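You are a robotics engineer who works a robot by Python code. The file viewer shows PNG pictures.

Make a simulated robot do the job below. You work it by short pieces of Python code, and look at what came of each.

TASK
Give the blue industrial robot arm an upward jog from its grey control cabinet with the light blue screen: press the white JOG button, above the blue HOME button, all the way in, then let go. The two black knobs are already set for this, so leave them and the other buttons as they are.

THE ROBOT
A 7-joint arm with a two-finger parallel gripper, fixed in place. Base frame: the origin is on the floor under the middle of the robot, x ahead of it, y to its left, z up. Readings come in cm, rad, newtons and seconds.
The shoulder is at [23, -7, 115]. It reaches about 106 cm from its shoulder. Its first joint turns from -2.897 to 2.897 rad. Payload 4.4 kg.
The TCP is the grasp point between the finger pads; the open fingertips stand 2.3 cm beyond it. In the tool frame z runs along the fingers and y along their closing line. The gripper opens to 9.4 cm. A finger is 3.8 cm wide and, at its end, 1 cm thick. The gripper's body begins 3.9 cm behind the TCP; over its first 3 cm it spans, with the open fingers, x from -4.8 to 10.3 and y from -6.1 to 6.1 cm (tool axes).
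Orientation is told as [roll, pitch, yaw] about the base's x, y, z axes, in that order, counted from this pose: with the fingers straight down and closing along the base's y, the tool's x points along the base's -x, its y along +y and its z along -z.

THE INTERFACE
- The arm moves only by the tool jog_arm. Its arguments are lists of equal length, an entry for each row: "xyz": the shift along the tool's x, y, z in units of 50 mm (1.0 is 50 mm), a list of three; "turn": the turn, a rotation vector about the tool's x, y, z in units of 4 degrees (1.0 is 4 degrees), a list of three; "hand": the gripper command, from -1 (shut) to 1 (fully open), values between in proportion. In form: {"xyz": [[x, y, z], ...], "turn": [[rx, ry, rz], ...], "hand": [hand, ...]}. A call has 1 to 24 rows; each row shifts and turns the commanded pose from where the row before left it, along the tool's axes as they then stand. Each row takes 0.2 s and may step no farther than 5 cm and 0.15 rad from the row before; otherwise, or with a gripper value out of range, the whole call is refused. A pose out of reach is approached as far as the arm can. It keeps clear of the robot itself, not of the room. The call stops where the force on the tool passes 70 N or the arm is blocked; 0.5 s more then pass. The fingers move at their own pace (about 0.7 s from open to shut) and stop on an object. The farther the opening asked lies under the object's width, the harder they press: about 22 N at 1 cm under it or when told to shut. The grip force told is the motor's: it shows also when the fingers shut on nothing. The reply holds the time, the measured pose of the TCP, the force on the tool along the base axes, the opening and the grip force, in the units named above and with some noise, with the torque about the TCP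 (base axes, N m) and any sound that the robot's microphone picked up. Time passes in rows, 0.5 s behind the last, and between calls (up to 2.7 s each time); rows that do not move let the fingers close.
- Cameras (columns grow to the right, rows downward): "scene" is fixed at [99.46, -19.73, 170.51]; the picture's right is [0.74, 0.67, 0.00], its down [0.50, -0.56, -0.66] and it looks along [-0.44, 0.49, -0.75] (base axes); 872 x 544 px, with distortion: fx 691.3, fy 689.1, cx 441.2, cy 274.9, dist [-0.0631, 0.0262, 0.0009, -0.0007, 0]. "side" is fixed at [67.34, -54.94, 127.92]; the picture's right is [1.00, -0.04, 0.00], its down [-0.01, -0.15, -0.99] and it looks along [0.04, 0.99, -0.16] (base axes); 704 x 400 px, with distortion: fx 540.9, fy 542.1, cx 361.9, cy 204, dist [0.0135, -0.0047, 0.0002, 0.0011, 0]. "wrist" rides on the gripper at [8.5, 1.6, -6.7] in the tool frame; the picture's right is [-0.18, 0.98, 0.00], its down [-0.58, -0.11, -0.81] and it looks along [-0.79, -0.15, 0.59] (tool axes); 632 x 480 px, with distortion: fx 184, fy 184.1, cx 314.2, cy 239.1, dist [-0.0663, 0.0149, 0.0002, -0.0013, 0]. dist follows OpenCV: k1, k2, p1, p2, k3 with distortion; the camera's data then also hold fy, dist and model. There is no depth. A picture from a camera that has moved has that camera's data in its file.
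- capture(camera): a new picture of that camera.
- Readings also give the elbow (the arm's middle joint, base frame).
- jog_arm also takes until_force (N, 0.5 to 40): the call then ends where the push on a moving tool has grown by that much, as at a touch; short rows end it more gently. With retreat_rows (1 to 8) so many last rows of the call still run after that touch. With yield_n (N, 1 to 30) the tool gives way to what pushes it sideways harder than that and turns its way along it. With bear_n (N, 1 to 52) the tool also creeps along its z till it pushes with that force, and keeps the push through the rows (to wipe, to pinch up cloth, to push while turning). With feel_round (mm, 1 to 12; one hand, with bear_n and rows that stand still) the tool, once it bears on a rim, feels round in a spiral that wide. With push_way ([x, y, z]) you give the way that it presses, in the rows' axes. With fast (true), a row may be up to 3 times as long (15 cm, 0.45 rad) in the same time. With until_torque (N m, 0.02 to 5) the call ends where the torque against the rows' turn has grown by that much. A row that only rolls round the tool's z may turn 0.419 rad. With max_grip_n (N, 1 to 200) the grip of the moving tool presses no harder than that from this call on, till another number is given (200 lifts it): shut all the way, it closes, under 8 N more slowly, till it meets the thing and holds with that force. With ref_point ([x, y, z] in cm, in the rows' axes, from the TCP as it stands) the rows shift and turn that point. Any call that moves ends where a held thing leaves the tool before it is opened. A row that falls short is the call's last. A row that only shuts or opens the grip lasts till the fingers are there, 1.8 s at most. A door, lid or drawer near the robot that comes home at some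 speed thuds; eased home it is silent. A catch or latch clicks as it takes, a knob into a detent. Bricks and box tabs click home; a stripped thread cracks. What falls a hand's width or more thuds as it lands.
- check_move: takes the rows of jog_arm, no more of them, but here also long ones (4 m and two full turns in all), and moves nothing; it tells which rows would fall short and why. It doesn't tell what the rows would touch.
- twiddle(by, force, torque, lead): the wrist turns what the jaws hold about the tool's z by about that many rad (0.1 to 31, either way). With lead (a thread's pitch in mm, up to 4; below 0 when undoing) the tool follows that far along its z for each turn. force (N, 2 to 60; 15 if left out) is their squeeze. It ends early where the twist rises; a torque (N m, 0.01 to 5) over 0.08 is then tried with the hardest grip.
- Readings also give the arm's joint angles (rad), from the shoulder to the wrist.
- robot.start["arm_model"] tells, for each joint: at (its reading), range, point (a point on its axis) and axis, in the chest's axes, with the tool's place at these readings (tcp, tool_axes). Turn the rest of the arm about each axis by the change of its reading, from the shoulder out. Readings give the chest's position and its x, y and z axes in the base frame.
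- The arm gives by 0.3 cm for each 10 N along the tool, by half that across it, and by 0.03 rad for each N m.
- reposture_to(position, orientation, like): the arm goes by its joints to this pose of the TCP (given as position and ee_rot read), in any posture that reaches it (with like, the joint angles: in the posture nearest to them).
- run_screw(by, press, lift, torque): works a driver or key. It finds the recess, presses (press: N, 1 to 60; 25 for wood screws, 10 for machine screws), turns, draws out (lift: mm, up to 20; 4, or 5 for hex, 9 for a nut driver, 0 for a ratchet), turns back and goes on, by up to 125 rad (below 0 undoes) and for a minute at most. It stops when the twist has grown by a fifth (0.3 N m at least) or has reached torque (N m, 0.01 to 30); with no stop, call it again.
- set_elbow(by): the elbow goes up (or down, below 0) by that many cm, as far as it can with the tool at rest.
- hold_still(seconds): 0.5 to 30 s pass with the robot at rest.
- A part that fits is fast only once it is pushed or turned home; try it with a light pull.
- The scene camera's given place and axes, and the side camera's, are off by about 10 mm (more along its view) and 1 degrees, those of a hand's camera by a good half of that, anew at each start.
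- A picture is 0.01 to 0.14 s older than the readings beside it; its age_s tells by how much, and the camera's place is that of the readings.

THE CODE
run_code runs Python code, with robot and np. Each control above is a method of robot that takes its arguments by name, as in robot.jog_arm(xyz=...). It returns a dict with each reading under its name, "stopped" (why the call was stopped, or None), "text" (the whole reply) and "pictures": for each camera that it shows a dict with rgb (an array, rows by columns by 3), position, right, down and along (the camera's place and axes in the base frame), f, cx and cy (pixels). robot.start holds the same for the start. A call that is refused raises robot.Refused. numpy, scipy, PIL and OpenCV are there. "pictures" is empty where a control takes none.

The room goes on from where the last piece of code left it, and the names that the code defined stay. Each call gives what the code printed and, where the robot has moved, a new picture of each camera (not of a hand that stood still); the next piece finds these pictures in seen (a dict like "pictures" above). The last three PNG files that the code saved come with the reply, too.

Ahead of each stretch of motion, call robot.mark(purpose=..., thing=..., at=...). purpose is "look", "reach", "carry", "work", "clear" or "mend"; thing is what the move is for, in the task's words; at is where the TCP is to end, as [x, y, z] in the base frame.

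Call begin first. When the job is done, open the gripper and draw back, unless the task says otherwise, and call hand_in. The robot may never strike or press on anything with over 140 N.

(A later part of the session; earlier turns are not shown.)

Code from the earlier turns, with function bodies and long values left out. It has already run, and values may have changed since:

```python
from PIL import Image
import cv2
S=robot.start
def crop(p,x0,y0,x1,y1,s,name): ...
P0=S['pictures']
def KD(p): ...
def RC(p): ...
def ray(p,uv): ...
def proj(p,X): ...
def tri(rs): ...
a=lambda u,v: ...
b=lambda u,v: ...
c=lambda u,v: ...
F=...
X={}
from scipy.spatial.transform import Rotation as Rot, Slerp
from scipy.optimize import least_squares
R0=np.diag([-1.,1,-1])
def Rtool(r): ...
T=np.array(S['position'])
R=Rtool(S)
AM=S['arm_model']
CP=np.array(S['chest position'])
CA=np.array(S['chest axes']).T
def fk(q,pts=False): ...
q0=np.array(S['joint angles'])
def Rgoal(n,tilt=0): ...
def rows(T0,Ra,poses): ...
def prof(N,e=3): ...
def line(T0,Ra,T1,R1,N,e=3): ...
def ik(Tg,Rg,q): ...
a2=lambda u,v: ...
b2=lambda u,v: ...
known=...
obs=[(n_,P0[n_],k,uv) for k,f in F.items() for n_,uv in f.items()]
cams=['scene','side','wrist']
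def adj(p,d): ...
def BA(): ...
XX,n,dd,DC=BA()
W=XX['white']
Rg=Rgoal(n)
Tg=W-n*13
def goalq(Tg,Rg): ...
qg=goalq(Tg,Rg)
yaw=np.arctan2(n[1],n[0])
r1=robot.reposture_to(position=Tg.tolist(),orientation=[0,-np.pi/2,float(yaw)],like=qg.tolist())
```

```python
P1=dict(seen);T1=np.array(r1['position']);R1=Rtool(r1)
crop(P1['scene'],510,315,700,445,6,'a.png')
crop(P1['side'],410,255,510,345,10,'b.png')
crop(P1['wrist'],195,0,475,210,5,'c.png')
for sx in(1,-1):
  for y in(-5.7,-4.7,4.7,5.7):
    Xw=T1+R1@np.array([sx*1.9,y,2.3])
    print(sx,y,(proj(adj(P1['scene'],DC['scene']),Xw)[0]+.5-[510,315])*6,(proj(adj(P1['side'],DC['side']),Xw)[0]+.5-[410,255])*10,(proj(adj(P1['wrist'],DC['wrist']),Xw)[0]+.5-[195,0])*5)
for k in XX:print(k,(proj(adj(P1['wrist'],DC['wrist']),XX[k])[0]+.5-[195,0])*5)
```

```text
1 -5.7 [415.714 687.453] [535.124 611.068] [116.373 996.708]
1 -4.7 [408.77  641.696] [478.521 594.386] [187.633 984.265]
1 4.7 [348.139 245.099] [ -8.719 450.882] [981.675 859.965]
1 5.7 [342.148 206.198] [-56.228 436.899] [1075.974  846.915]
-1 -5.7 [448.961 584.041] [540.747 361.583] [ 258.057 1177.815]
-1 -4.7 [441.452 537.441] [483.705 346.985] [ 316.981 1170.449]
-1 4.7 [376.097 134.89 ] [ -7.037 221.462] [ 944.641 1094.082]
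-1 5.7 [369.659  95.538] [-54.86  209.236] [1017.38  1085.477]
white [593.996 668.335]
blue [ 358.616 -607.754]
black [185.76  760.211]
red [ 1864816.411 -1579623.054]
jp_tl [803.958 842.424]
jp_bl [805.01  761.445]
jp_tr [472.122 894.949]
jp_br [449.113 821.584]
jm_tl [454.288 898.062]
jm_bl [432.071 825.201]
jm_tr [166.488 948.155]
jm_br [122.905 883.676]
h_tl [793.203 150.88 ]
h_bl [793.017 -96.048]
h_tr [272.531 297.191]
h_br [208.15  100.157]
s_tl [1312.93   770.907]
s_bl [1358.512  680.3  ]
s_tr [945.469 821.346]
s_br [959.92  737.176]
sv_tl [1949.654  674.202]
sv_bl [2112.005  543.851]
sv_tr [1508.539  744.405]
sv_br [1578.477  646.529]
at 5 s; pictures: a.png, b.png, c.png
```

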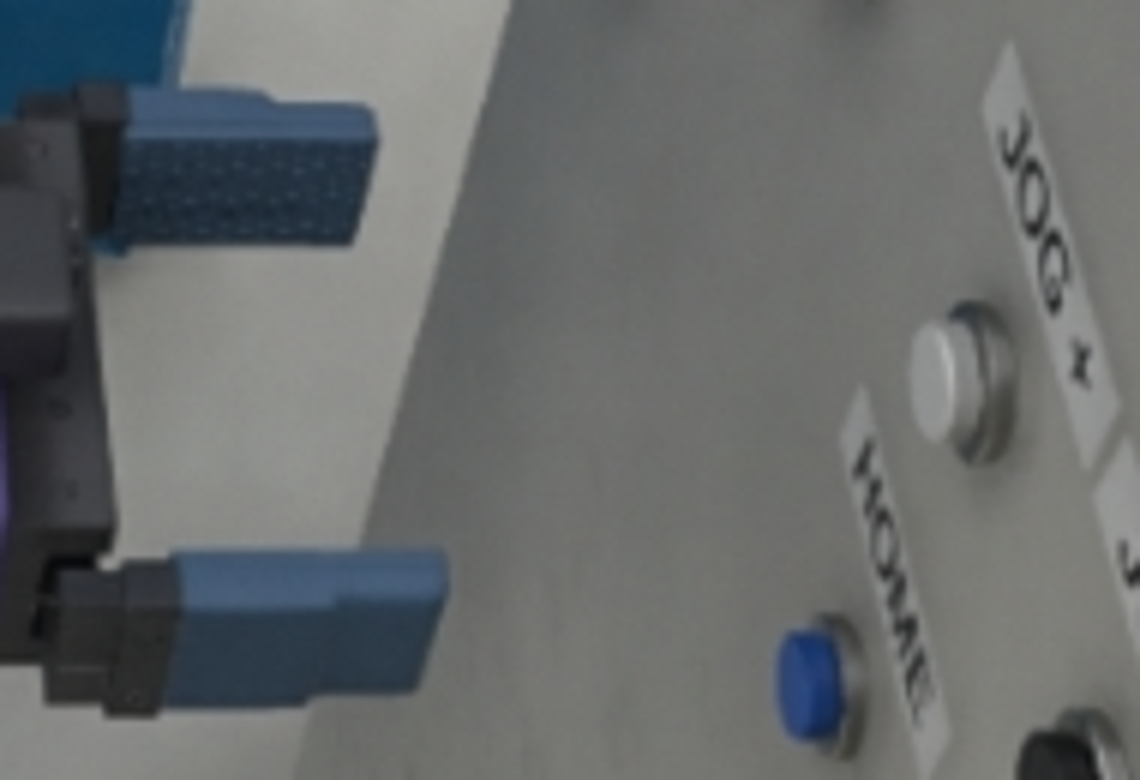

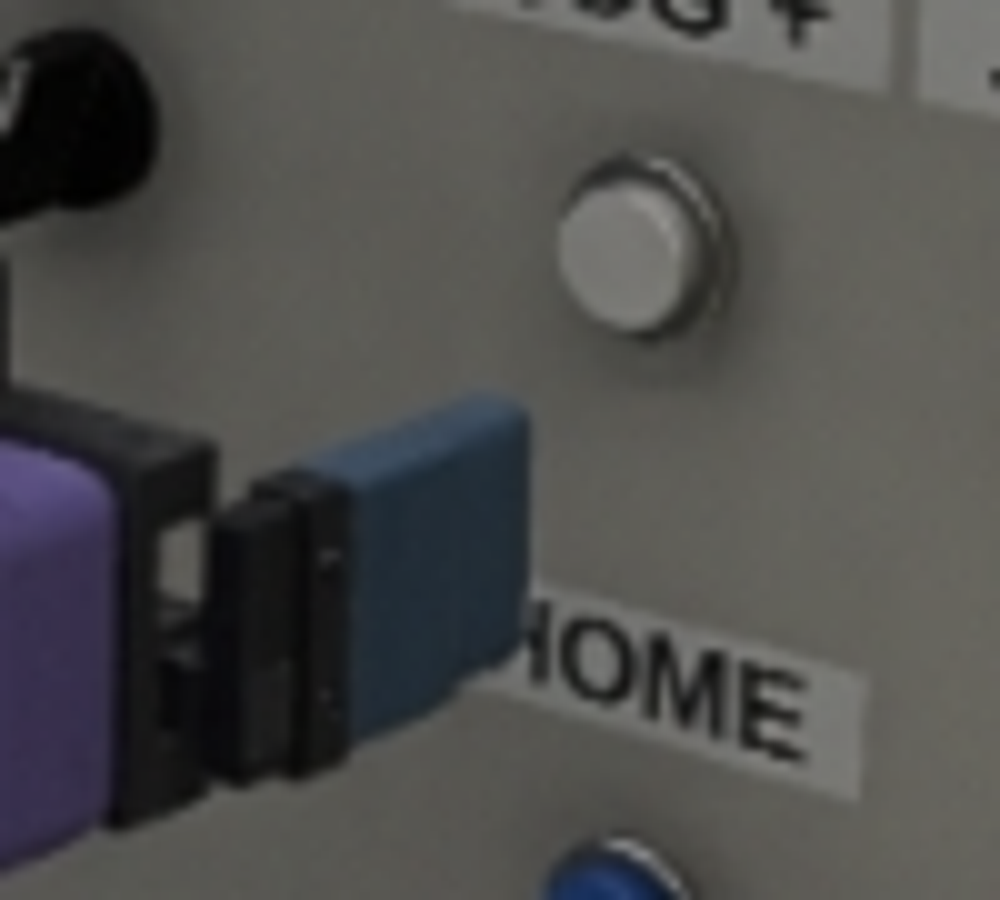

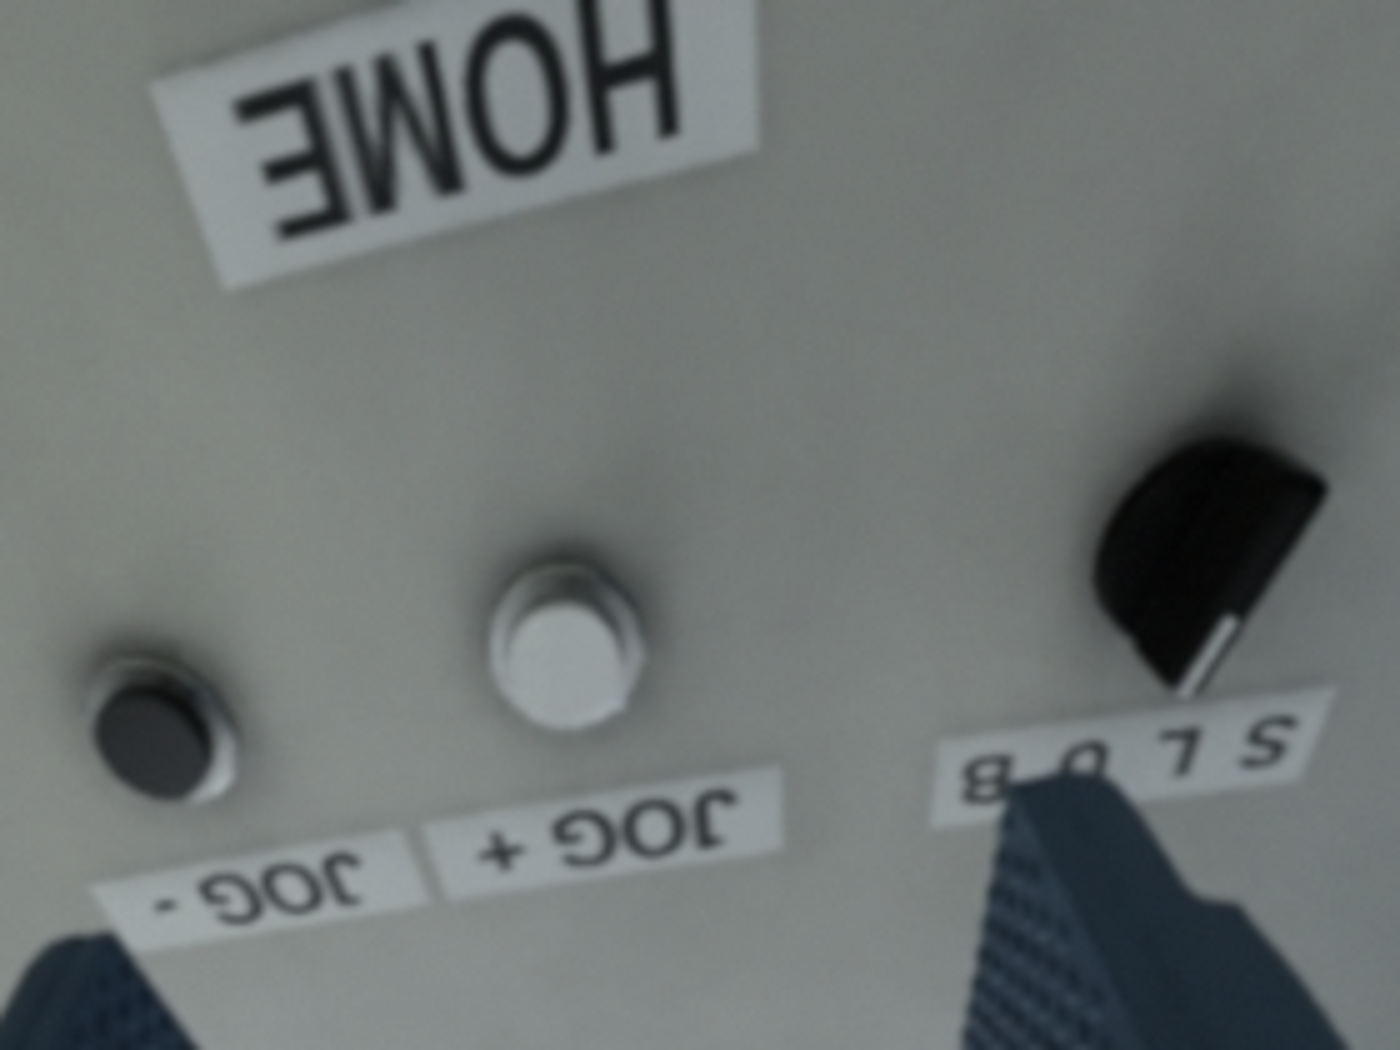

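```python
a3=lambda u,v:(510+u/6-.5,315+v/6-.5)
b3=lambda u,v:(410+u/10-.5,255+v/10-.5)
c3=lambda u,v:(195+u/5-.5,v/5-.5)
for uv,y in[((1008,785),4.7),((110,932),-4.7)]:
    o,d=ray(P1['wrist'],c3(*uv));o=R1.T@(o-T1);d=R1.T@d;print(o,o+d*(y-o[1])/d[1])
W1={'white':(567,667),'black':(152,743),'jp_tl':(784,849),'jp_bl':(783,764),'jp_tr':(448,901),'jp_br':(420,824),'jm_tl':(431,903),'jm_bl':(402,829),'jm_tr':(136,953),'jm_br':(88,886),'h_tl':(759,149),'h_tr':(225,292),'h_br':(150,84),'s_tl':(1298,778),'s_bl':(1338,685),'s_tr':(930,829),'s_br':(940,742)}
obs=[(n_,P0[n_],k,uv) for k,f in F.items() for n_,uv in f.items()]+[('wrist',P1['wrist'],k,c3(*uv)) for k,uv in W1.items()]
fing=[('scene',P0['scene'],T,R,s,y,a2(*uv)) for s,y,uv in [(-1,-5.7,(368,857)),(-1,-4.7,(416,828)),(-1,4.7,(861,538)),(-1,5.7,(900,511))]]
fing+=[('side',P0['side'],T,R,s,y,b2(*uv)) for s,y,uv in [(1,-5.7,(476,903)),(-1,-5.7,(703,903)),(-1,4.7,(813,850))]]
fing+=[('scene',P1['scene'],T1,R1,s,y,a3(*uv)) for s,y,uv in [(1,-5.7,(417,694)),(-1,-5.7,(450,594)),(-1,-4.7,(445,548)),(1,4.7,(353,245)),(-1,4.7,(380,140)),(-1,5.7,(373,102))]]
fing+=[('side',P1['side'],T1,R1,s,y,b3(*uv)) for s,y,uv in [(1,-5.7,(527,648)),(-1,-5.7,(533,402)),(-1,-4.7,(480,389))]]
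fing+=[('wrist',P1['wrist'],T1,R1,s,y,c3(*uv)) for s,y,uv in [(1,4.7,(1008,785)),(1,-4.7,(110,932))]]
def BA():
    keys=list(X)
    def res(v):
        D={c_:v[6*i:6*i+6] for i,c_ in enumerate(cams)};th,dd=v[18:20];fx,fw,fz=v[20:23]
        XX=dict(zip(keys,v[23:].reshape(-1,3)));r=[fx/.5,(fw-1.9)/.1,(fz-2.3)/.15]
        for c_ in cams:
            s=.55 if c_=='wrist' else 1
            r+=list(D[c_][:3]/(.011*s))+list(D[c_][3:]/(np.array([.6,.6,1])*s))
        for c_,p,Tt,Rt,s,y,uv in fing:r+=list((proj(adj(p,D[c_]),Tt+Rt@np.array([fx+s*fw,y,fz]))[0]-uv)/(1.5 if c_=='wrist' else .9))
        for c_,p,k,uv in obs:r+=list((proj(adj(p,D[c_]),XX[k])[0]-uv)/((.8 if c_=='wrist' else .5)*(4 if k=='red' else 1)))
        nn=np.array([np.cos(th),np.sin(th),0])
        for k in keys:
            if '_' in k:r.append((XX[k]@nn-dd)/.05)
        for suf in('_t','_b'):
            z=np.array([XX[k][2] for k in keys if suf in k and k[0]!='h']);r+=list((z-z.mean())/.05)
        return np.array(r)
    v0=np.r_[np.zeros(18),.746,87.7,0,1.9,2.3,np.array([X[k] for k in keys]).ravel()]
    o=least_squares(res,v0);v=o.x;C=np.linalg.inv(o.jac.T@o.jac)
    print('cost',o.cost,len(o.fun),'cams',v[:18].reshape(3,6),'plane',np.degrees(v[18]),v[19],'finger',v[20:23],'sd',np.sqrt(np.diag(C))[18:26])
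    return dict(zip(keys,v[23:].reshape(-1,3))),np.array([np.cos(v[18]),np.sin(v[18]),0]),v[19],{c_:v[6*i:6*i+6] for i,c_ in enumerate(cams)},v[20:23]
XX,n,dd,DC,FG=BA()
for k in('white','blue','black','red'):print(k,XX[k],dd-XX[k]@n,R1.T@(XX[k]-T1))
print(R1.T@n)
```

```text
[ 8.628  1.585 -6.683] [3.274 4.7   1.816]
[ 8.628  1.585 -6.683] [ 3.596 -4.7    1.384]
cost 30.662988925398178 239 cams [[-0.01  -0.002  0.013  0.402 -0.167  0.832]
 [-0.007 -0.003 -0.    -0.873 -0.177  0.86 ]
 [ 0.004 -0.008 -0.     0.301  0.354  1.44 ]] plane 43.17891947053697 88.01990694723456 finger [0.068 1.873 2.219] sd [0.003 0.14  0.101 0.032 0.086 0.086 0.107 0.115]
white [ 88.88   32.346 102.067] 1.0730865232635267 [-0.682 -0.316 12.71 ]
blue [88.942 32.23  90.26 ] 1.1071774184401875 [11.125 -0.439 12.71 ]
black [ 95.04   25.823 102.015] 1.0448718502521643 [-0.627 -9.287 12.807]
red [69.952 48.72  89.215] 3.671035735645333 [12.17  24.56   9.959]
[-0.003  0.008  1.   ]
at 5 s; pictures: none, as the robot has not moved
```

```python
Wa=XX['white'].copy()
fing=[f for f in fing if f[0]!='wrist']
XX,n,dd,DC,FG=BA();Wb=XX['white'];print(R1.T@(Wb-T1))
W=(Wa+Wb)/2
if np.linalg.norm(Wa-Wb)<.6:
    Tg2=W-R1[:,2]*(2.3+2.0)
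    xyz,tr=rows(T1,R1,line(T1,R1,Tg2,R1,7,2))
    robot.mark(purpose="reach",thing="white JOG button",at=Tg2.tolist())
    r2=robot.jog_arm(xyz=xyz,turn=[[0,0,0]]*7,hand=[-1]*7);print(r2['text'],Tg2)
    P2=r2['pictures']
    crop(P2['scene'],570,320,720,440,7,'a.png')
    crop(P2['side'],410,245,510,335,10,'b.png')
    crop(P2['wrist'],235,80,395,240,6,'c.png')
```

```text
cost 29.12916881909611 235 cams [[-0.01  -0.002  0.012  0.416 -0.123  0.801]
 [-0.007 -0.002 -0.001 -0.837 -0.178  0.805]
 [ 0.005 -0.007  0.     0.369  0.324  1.331]] plane 43.15211955517728 88.06487445993272 finger [0.077 1.864 2.227] sd [0.004 0.147 0.105 0.035 0.088 0.09  0.132 0.134]
[-0.614 -0.277 12.738]
time_s: 6.8
position: [86.0, 29.64, 102.04]
ee_rot: [0.462, -1.566, 0.285]
ft_force: [0.4, 0.4, -0.8]
torque: [-0.02, 0.01, -0.02]
grip_width: 0.0
grip_force: 16.9
joint angles: [-0.288, 0.922, 0.213, 1.934, -0.344, -1.234, -0.061]
elbow: [60.34, 5.05, 139.99]
joints allow a turn about the tool's z of: [4.887, -4.538]
chest position: [23.23, 0.02, 114.95]
chest axes: [[1.0, 0.0, -0.0015], [0.0, 1.0, -0.0002], [0.0015, 0.0002, 1.0]] [ 85.719  29.451 102.045]
Traceback (most recent call last):
  File "code8", line 12, in <module>
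    crop(P2['scene'],570,320,720,440,7,'a.png')
         ~~^^^^^^^^^
KeyError: 'scene'
at 7 s; pictures: scene, wrist, side
```

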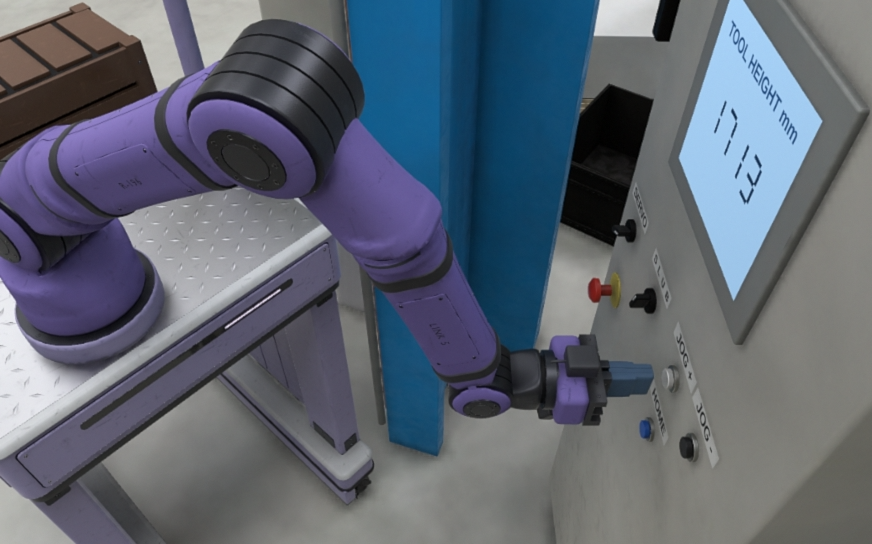

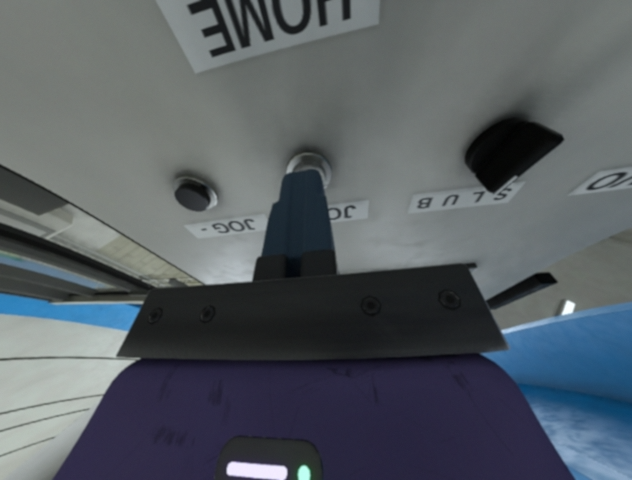

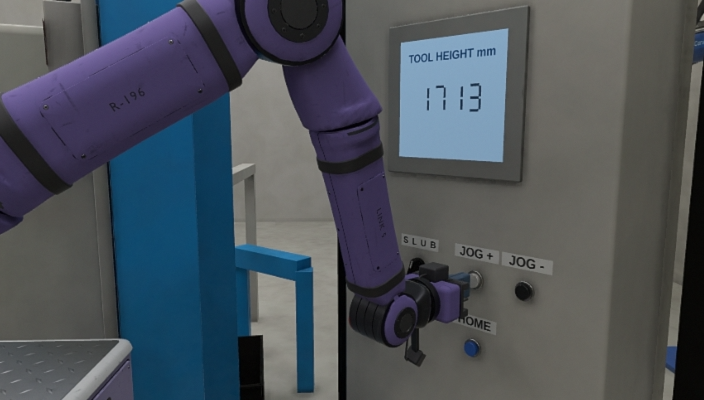

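```python
from PIL import ImageDraw
P2=dict(seen);T2=np.array(r2['position']);R2=Rtool(r2)
print(R2.T@(W-T2))
def over(p,cn,box,s,name,Tt,Rt):
    crop(p,*box,s,name);im=Image.open(name);d=ImageDraw.Draw(im);pa=adj(p,DC[cn])
    f=lambda Xs:[tuple(x) for x in (proj(pa,Xs)+.5-box[:2])*s]
    d.line(f(np.array([Tt+Rt@np.array([x,y,2.3]) for x,y in[(1.9,1),(1.9,-1),(-1.9,-1),(-1.9,1),(1.9,1)]])),fill='yellow')
    d.line(f(np.array([W+Rt@np.array([1.1*np.cos(t),1.1*np.sin(t),0]) for t in np.linspace(0,6.29,30)])),fill='red');im.save(name)
over(P2['scene'],'scene',(570,320,720,440),7,'a.png',T2,R2)
over(P2['side'],'side',(410,245,510,335),10,'b.png',T2,R2)
over(P2['wrist'],'wrist',(235,110,395,270),6,'c.png',T2,R2)
```

```text
[-0.01   0.048  3.966]
at 7 s; pictures: a.png, b.png, c.png
```

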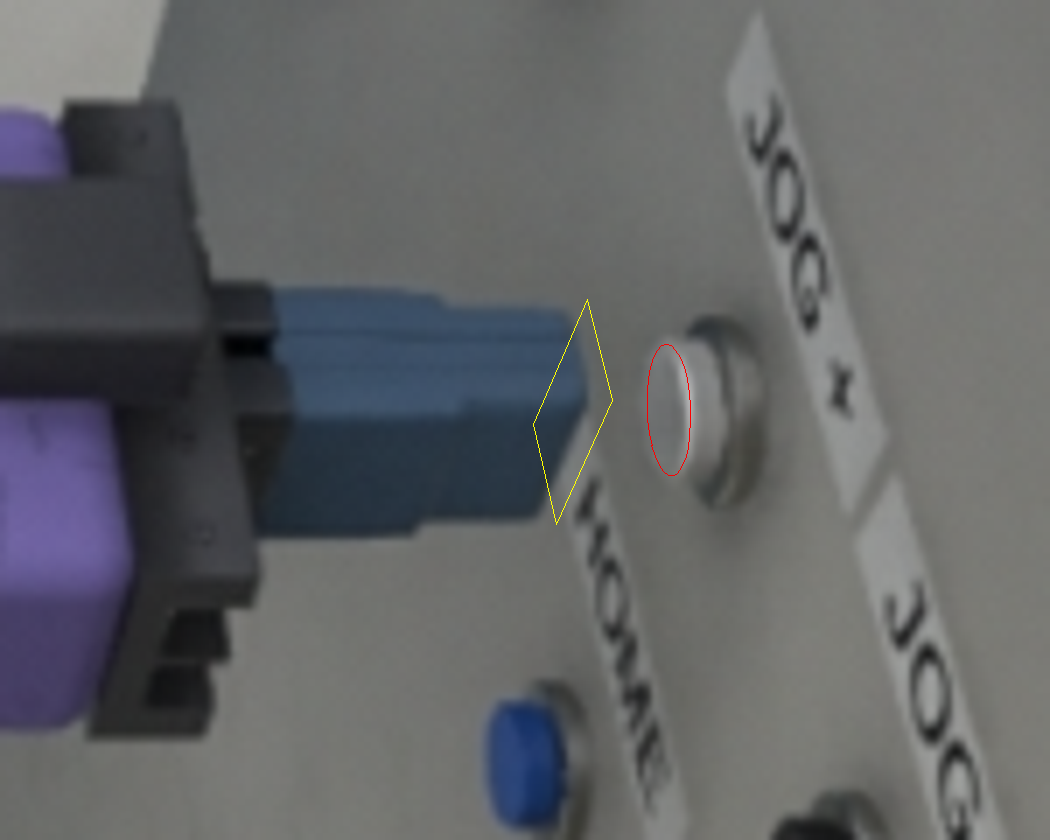

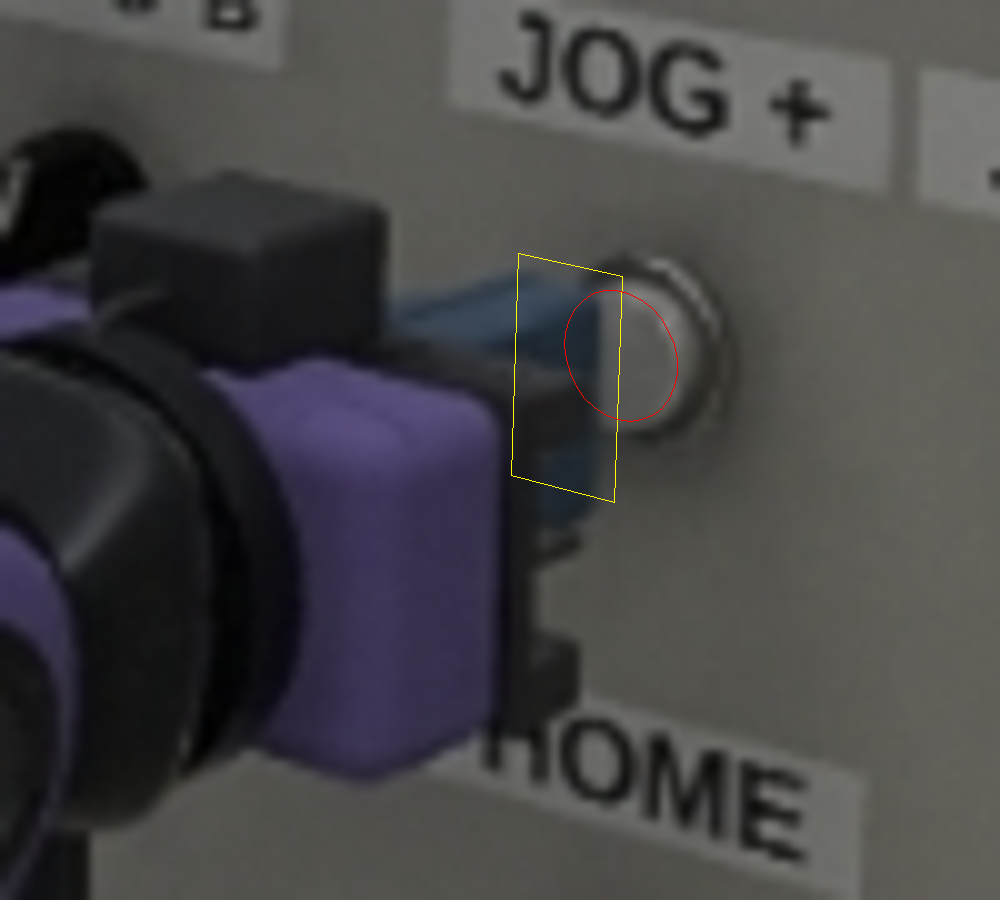

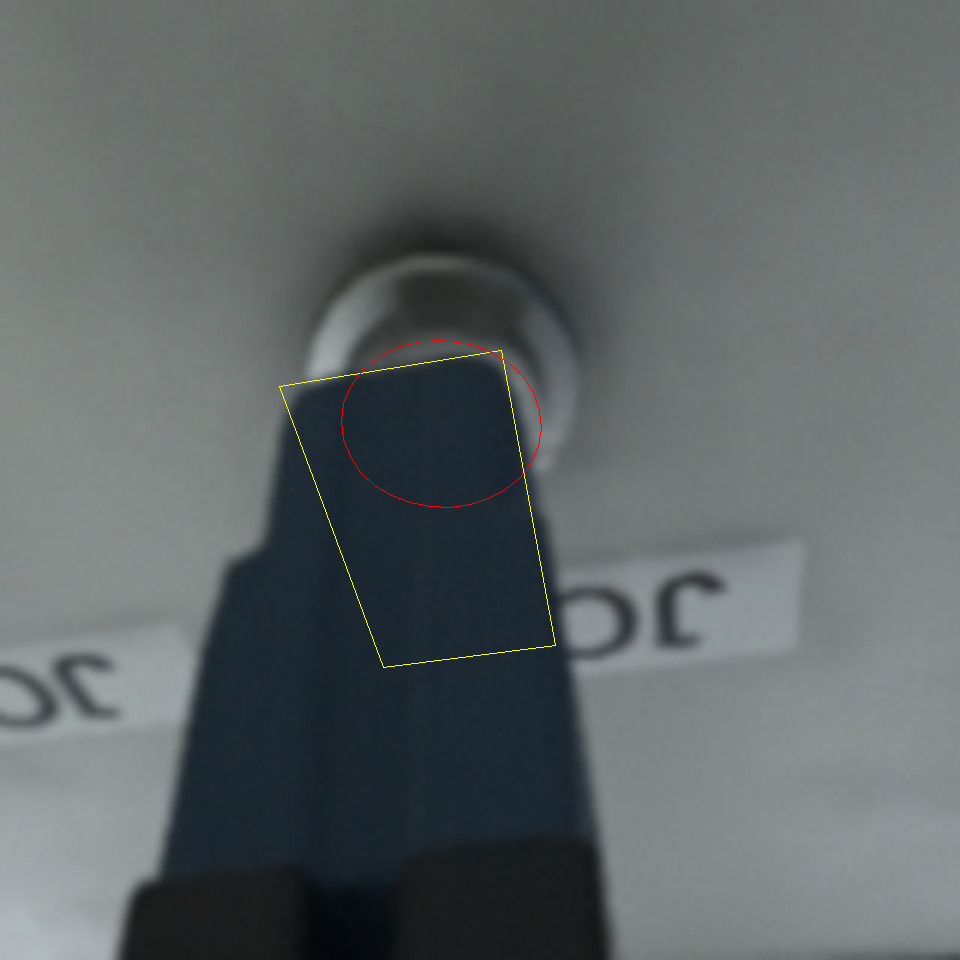

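```python
steps=[.3,.4,.4,.3]+[.15]*15
robot.mark(purpose="work",thing="white JOG button",at=(T2+R2[:,2]*2.5).tolist())
r3=robot.jog_arm(xyz=[[0,0,s/5] for s in steps],turn=[[0,0,0]]*len(steps),hand=[-1]*len(steps),until_force=14)
T3=np.array(r3['position']);print(r3['text'],R2.T@(T3-T2),R2.T@np.array(r3['ft_force']))
pc=robot.capture(camera='scene')['pictures']['scene'];ps=robot.capture(camera='side')['pictures']['side']
crop(pc,570,320,720,440,7,'a.png');crop(ps,380,0,560,340,3,'b.png')
dg=lambda p:cv2.GaussianBlur(p['rgb'][78:118,418:490].mean(2),(3,3),0)
chg=int((np.abs(dg(ps)-dg(P2['side']))>40).sum());push=abs(R2[:,2]@np.array(r3['ft_force']));print(chg,push)
if push>11 and chg>5:
    back=[.8,1.6,2.2,2.4,2.2,1.6,.8,.4]
    robot.mark(purpose="clear",thing="white JOG button",at=(T3-R2[:,2]*sum(back)).tolist())
    r4=robot.jog_arm(xyz=[[0,0,-s/5] for s in back],turn=[[0,0,0]]*8,hand=[-1,-1,-1,1,1,1,1,1]);print(r4['text'])
```

```text
time_s: 10.3
position: [87.41, 31.27, 102.07]
ee_rot: [0.663, -1.566, 0.084]
ft_force: [-2.3, -2.1, 1.7]
torque: [0.06, -0.06, 0.01]
grip_width: 0.0
grip_force: 17.1
joint angles: [-0.3, 0.941, 0.218, 1.876, -0.333, -1.196, -0.058]
elbow: [61.18, 5.8, 139.25]
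joints allow a turn about the tool's z of: [4.887, -4.538]
chest position: [23.23, 0.02, 114.95]
chest axes: [[1.0, 0.0001, -0.0014], [-0.0001, 1.0, -0.0001], [0.0014, 0.0001, 1.0]]
heard: click
stopped in row 15: the force on the tool changed by as much as was asked; the commanded pose now lies on the row's line, as far along as the tool got [-0.039  0.238  2.142] [-1.687  0.025 -3.122]
281 3.1216755522082713
at 10 s; pictures: scene, wrist, side, a.png, b.png
```

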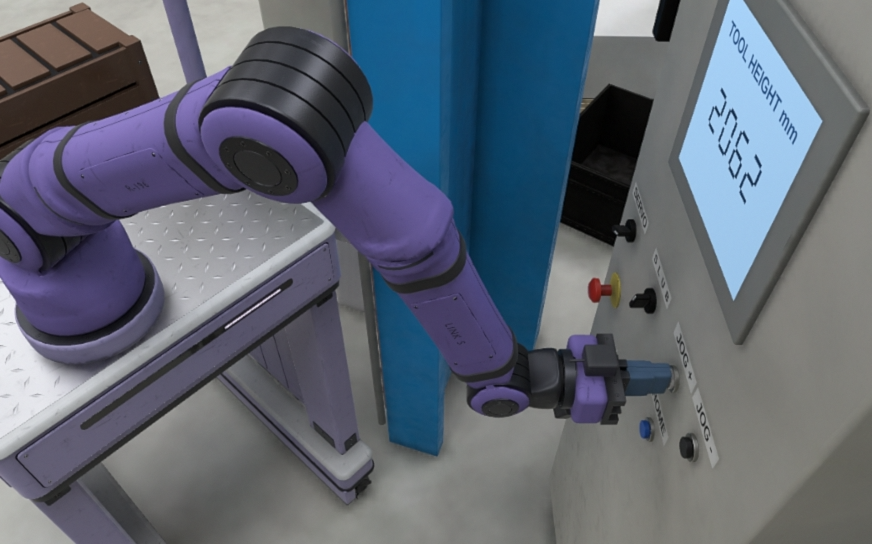

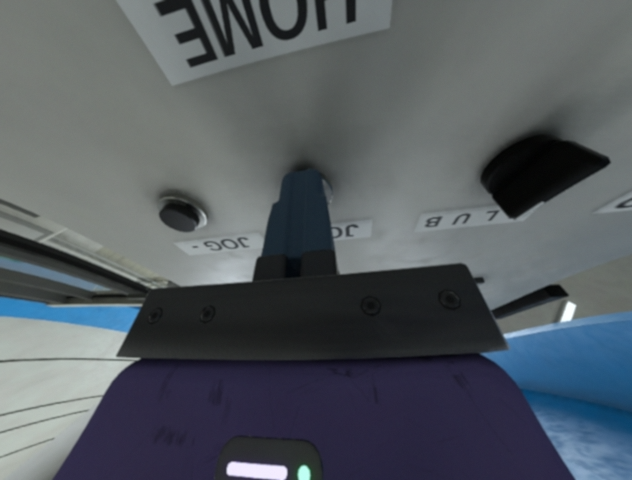

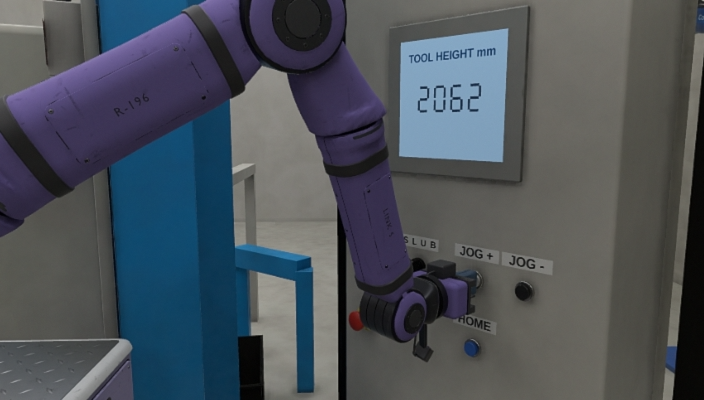

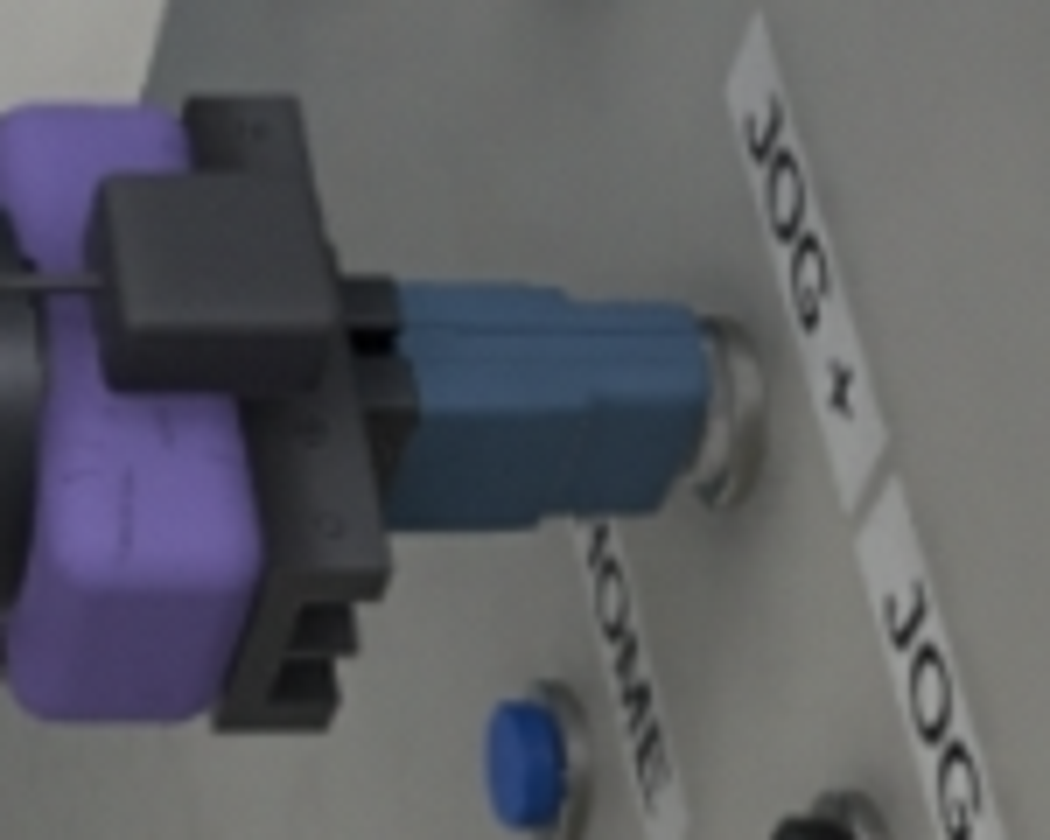

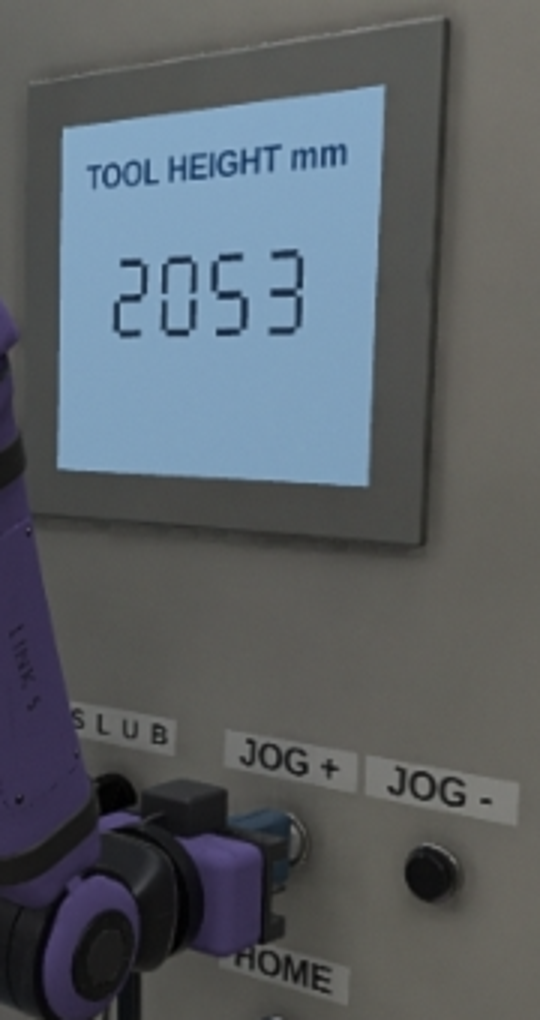

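```python
back=[.8,1.6,2.4,2.8,2.8,2.4,1.5,.7]
robot.mark(purpose="clear",thing="white JOG button",at=(T3-R2[:,2]*sum(back)).tolist())
r4=robot.jog_arm(xyz=[[0,0,-s/5] for s in back],turn=[[0,0,0]]*8,hand=[-1,-1,-1,1,1,1,1,1]);print(r4['text'])
pc=robot.capture(camera='scene')['pictures']['scene']
Image.fromarray(np.hstack([P0['scene']['rgb'][180:480,570:750],pc['rgb'][180:480,570:750]])).resize((1080,900),Image.BICUBIC).save('a.png')
```

```text
time_s: 12.5
position: [76.48, 21.13, 102.0]
ee_rot: [0.907, -1.567, -0.155]
ft_force: [0.2, -0.7, -0.6]
torque: [-0.04, 0.0, 0.04]
grip_width: 9.39
grip_force: 0.2
joint angles: [-0.209, 0.845, 0.187, 2.26, -0.415, -1.473, -0.108]
elbow: [59.85, 1.42, 143.09]
joints allow a turn about the tool's z of: [4.887, -4.538]
chest position: [23.22, 0.01, 114.95]
chest axes: [[1.0, 0.0, -0.0014], [0.0, 1.0, -0.0001], [0.0014, 0.0001, 1.0]]
at 12 s; pictures: scene, wrist, side, a.png
```

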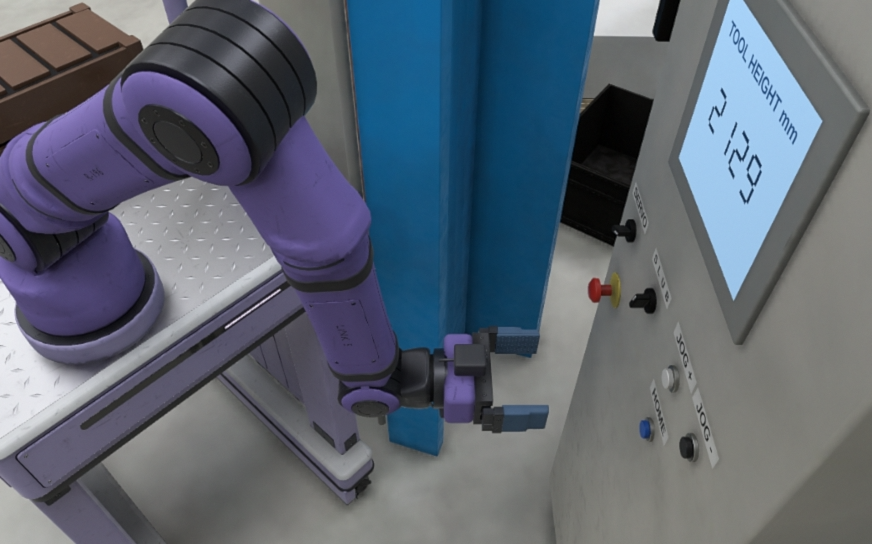

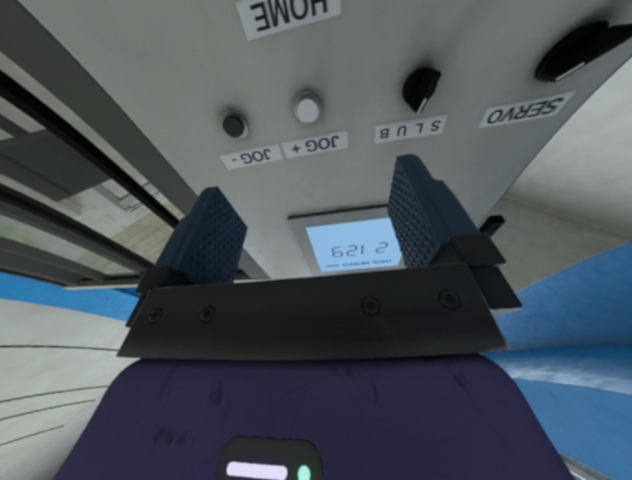

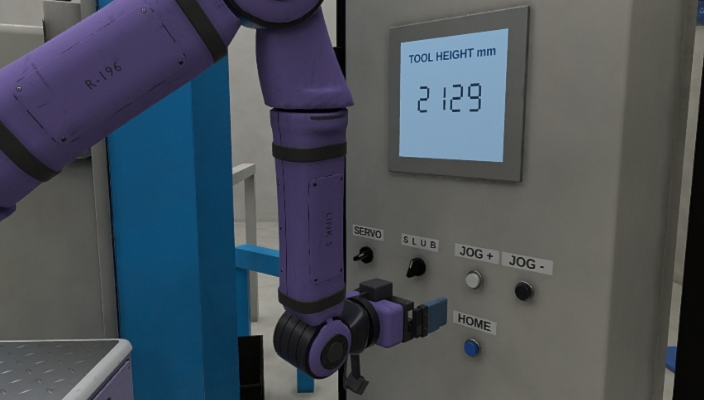

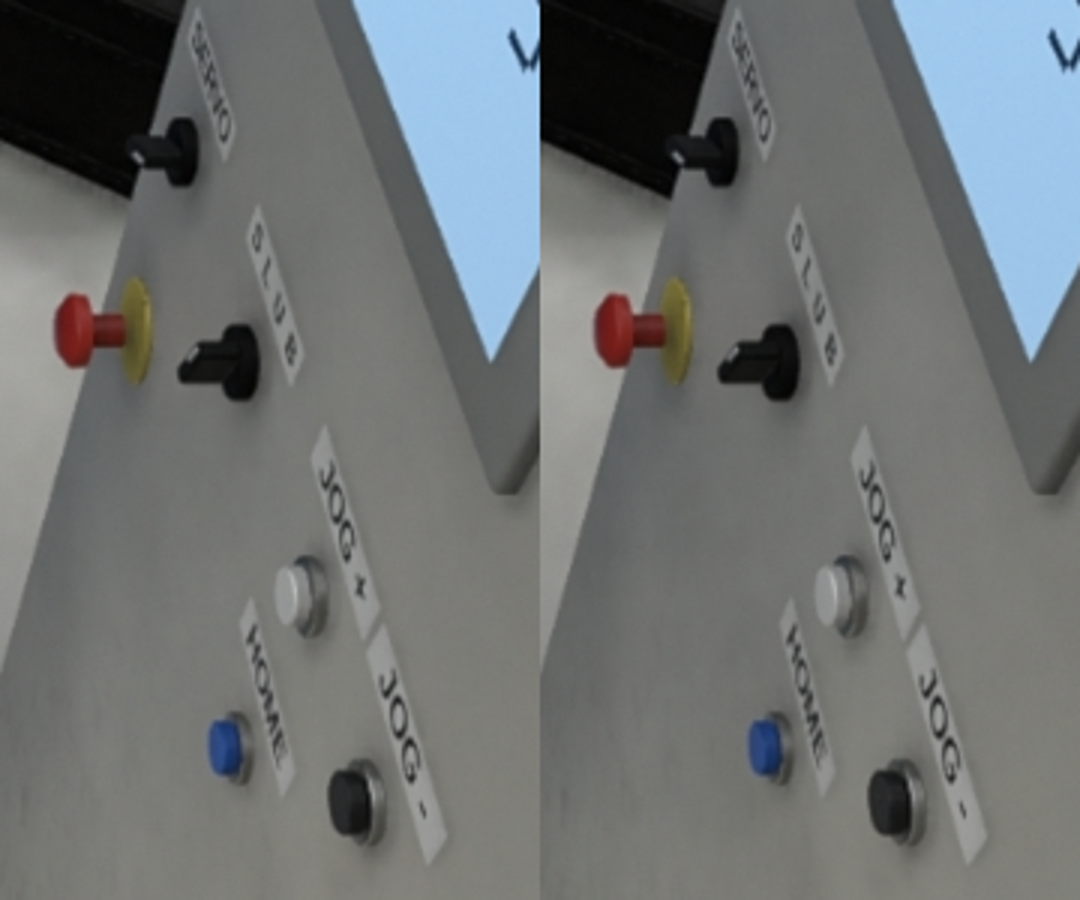

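Request:
hand_in()

```text
Handed in.
```

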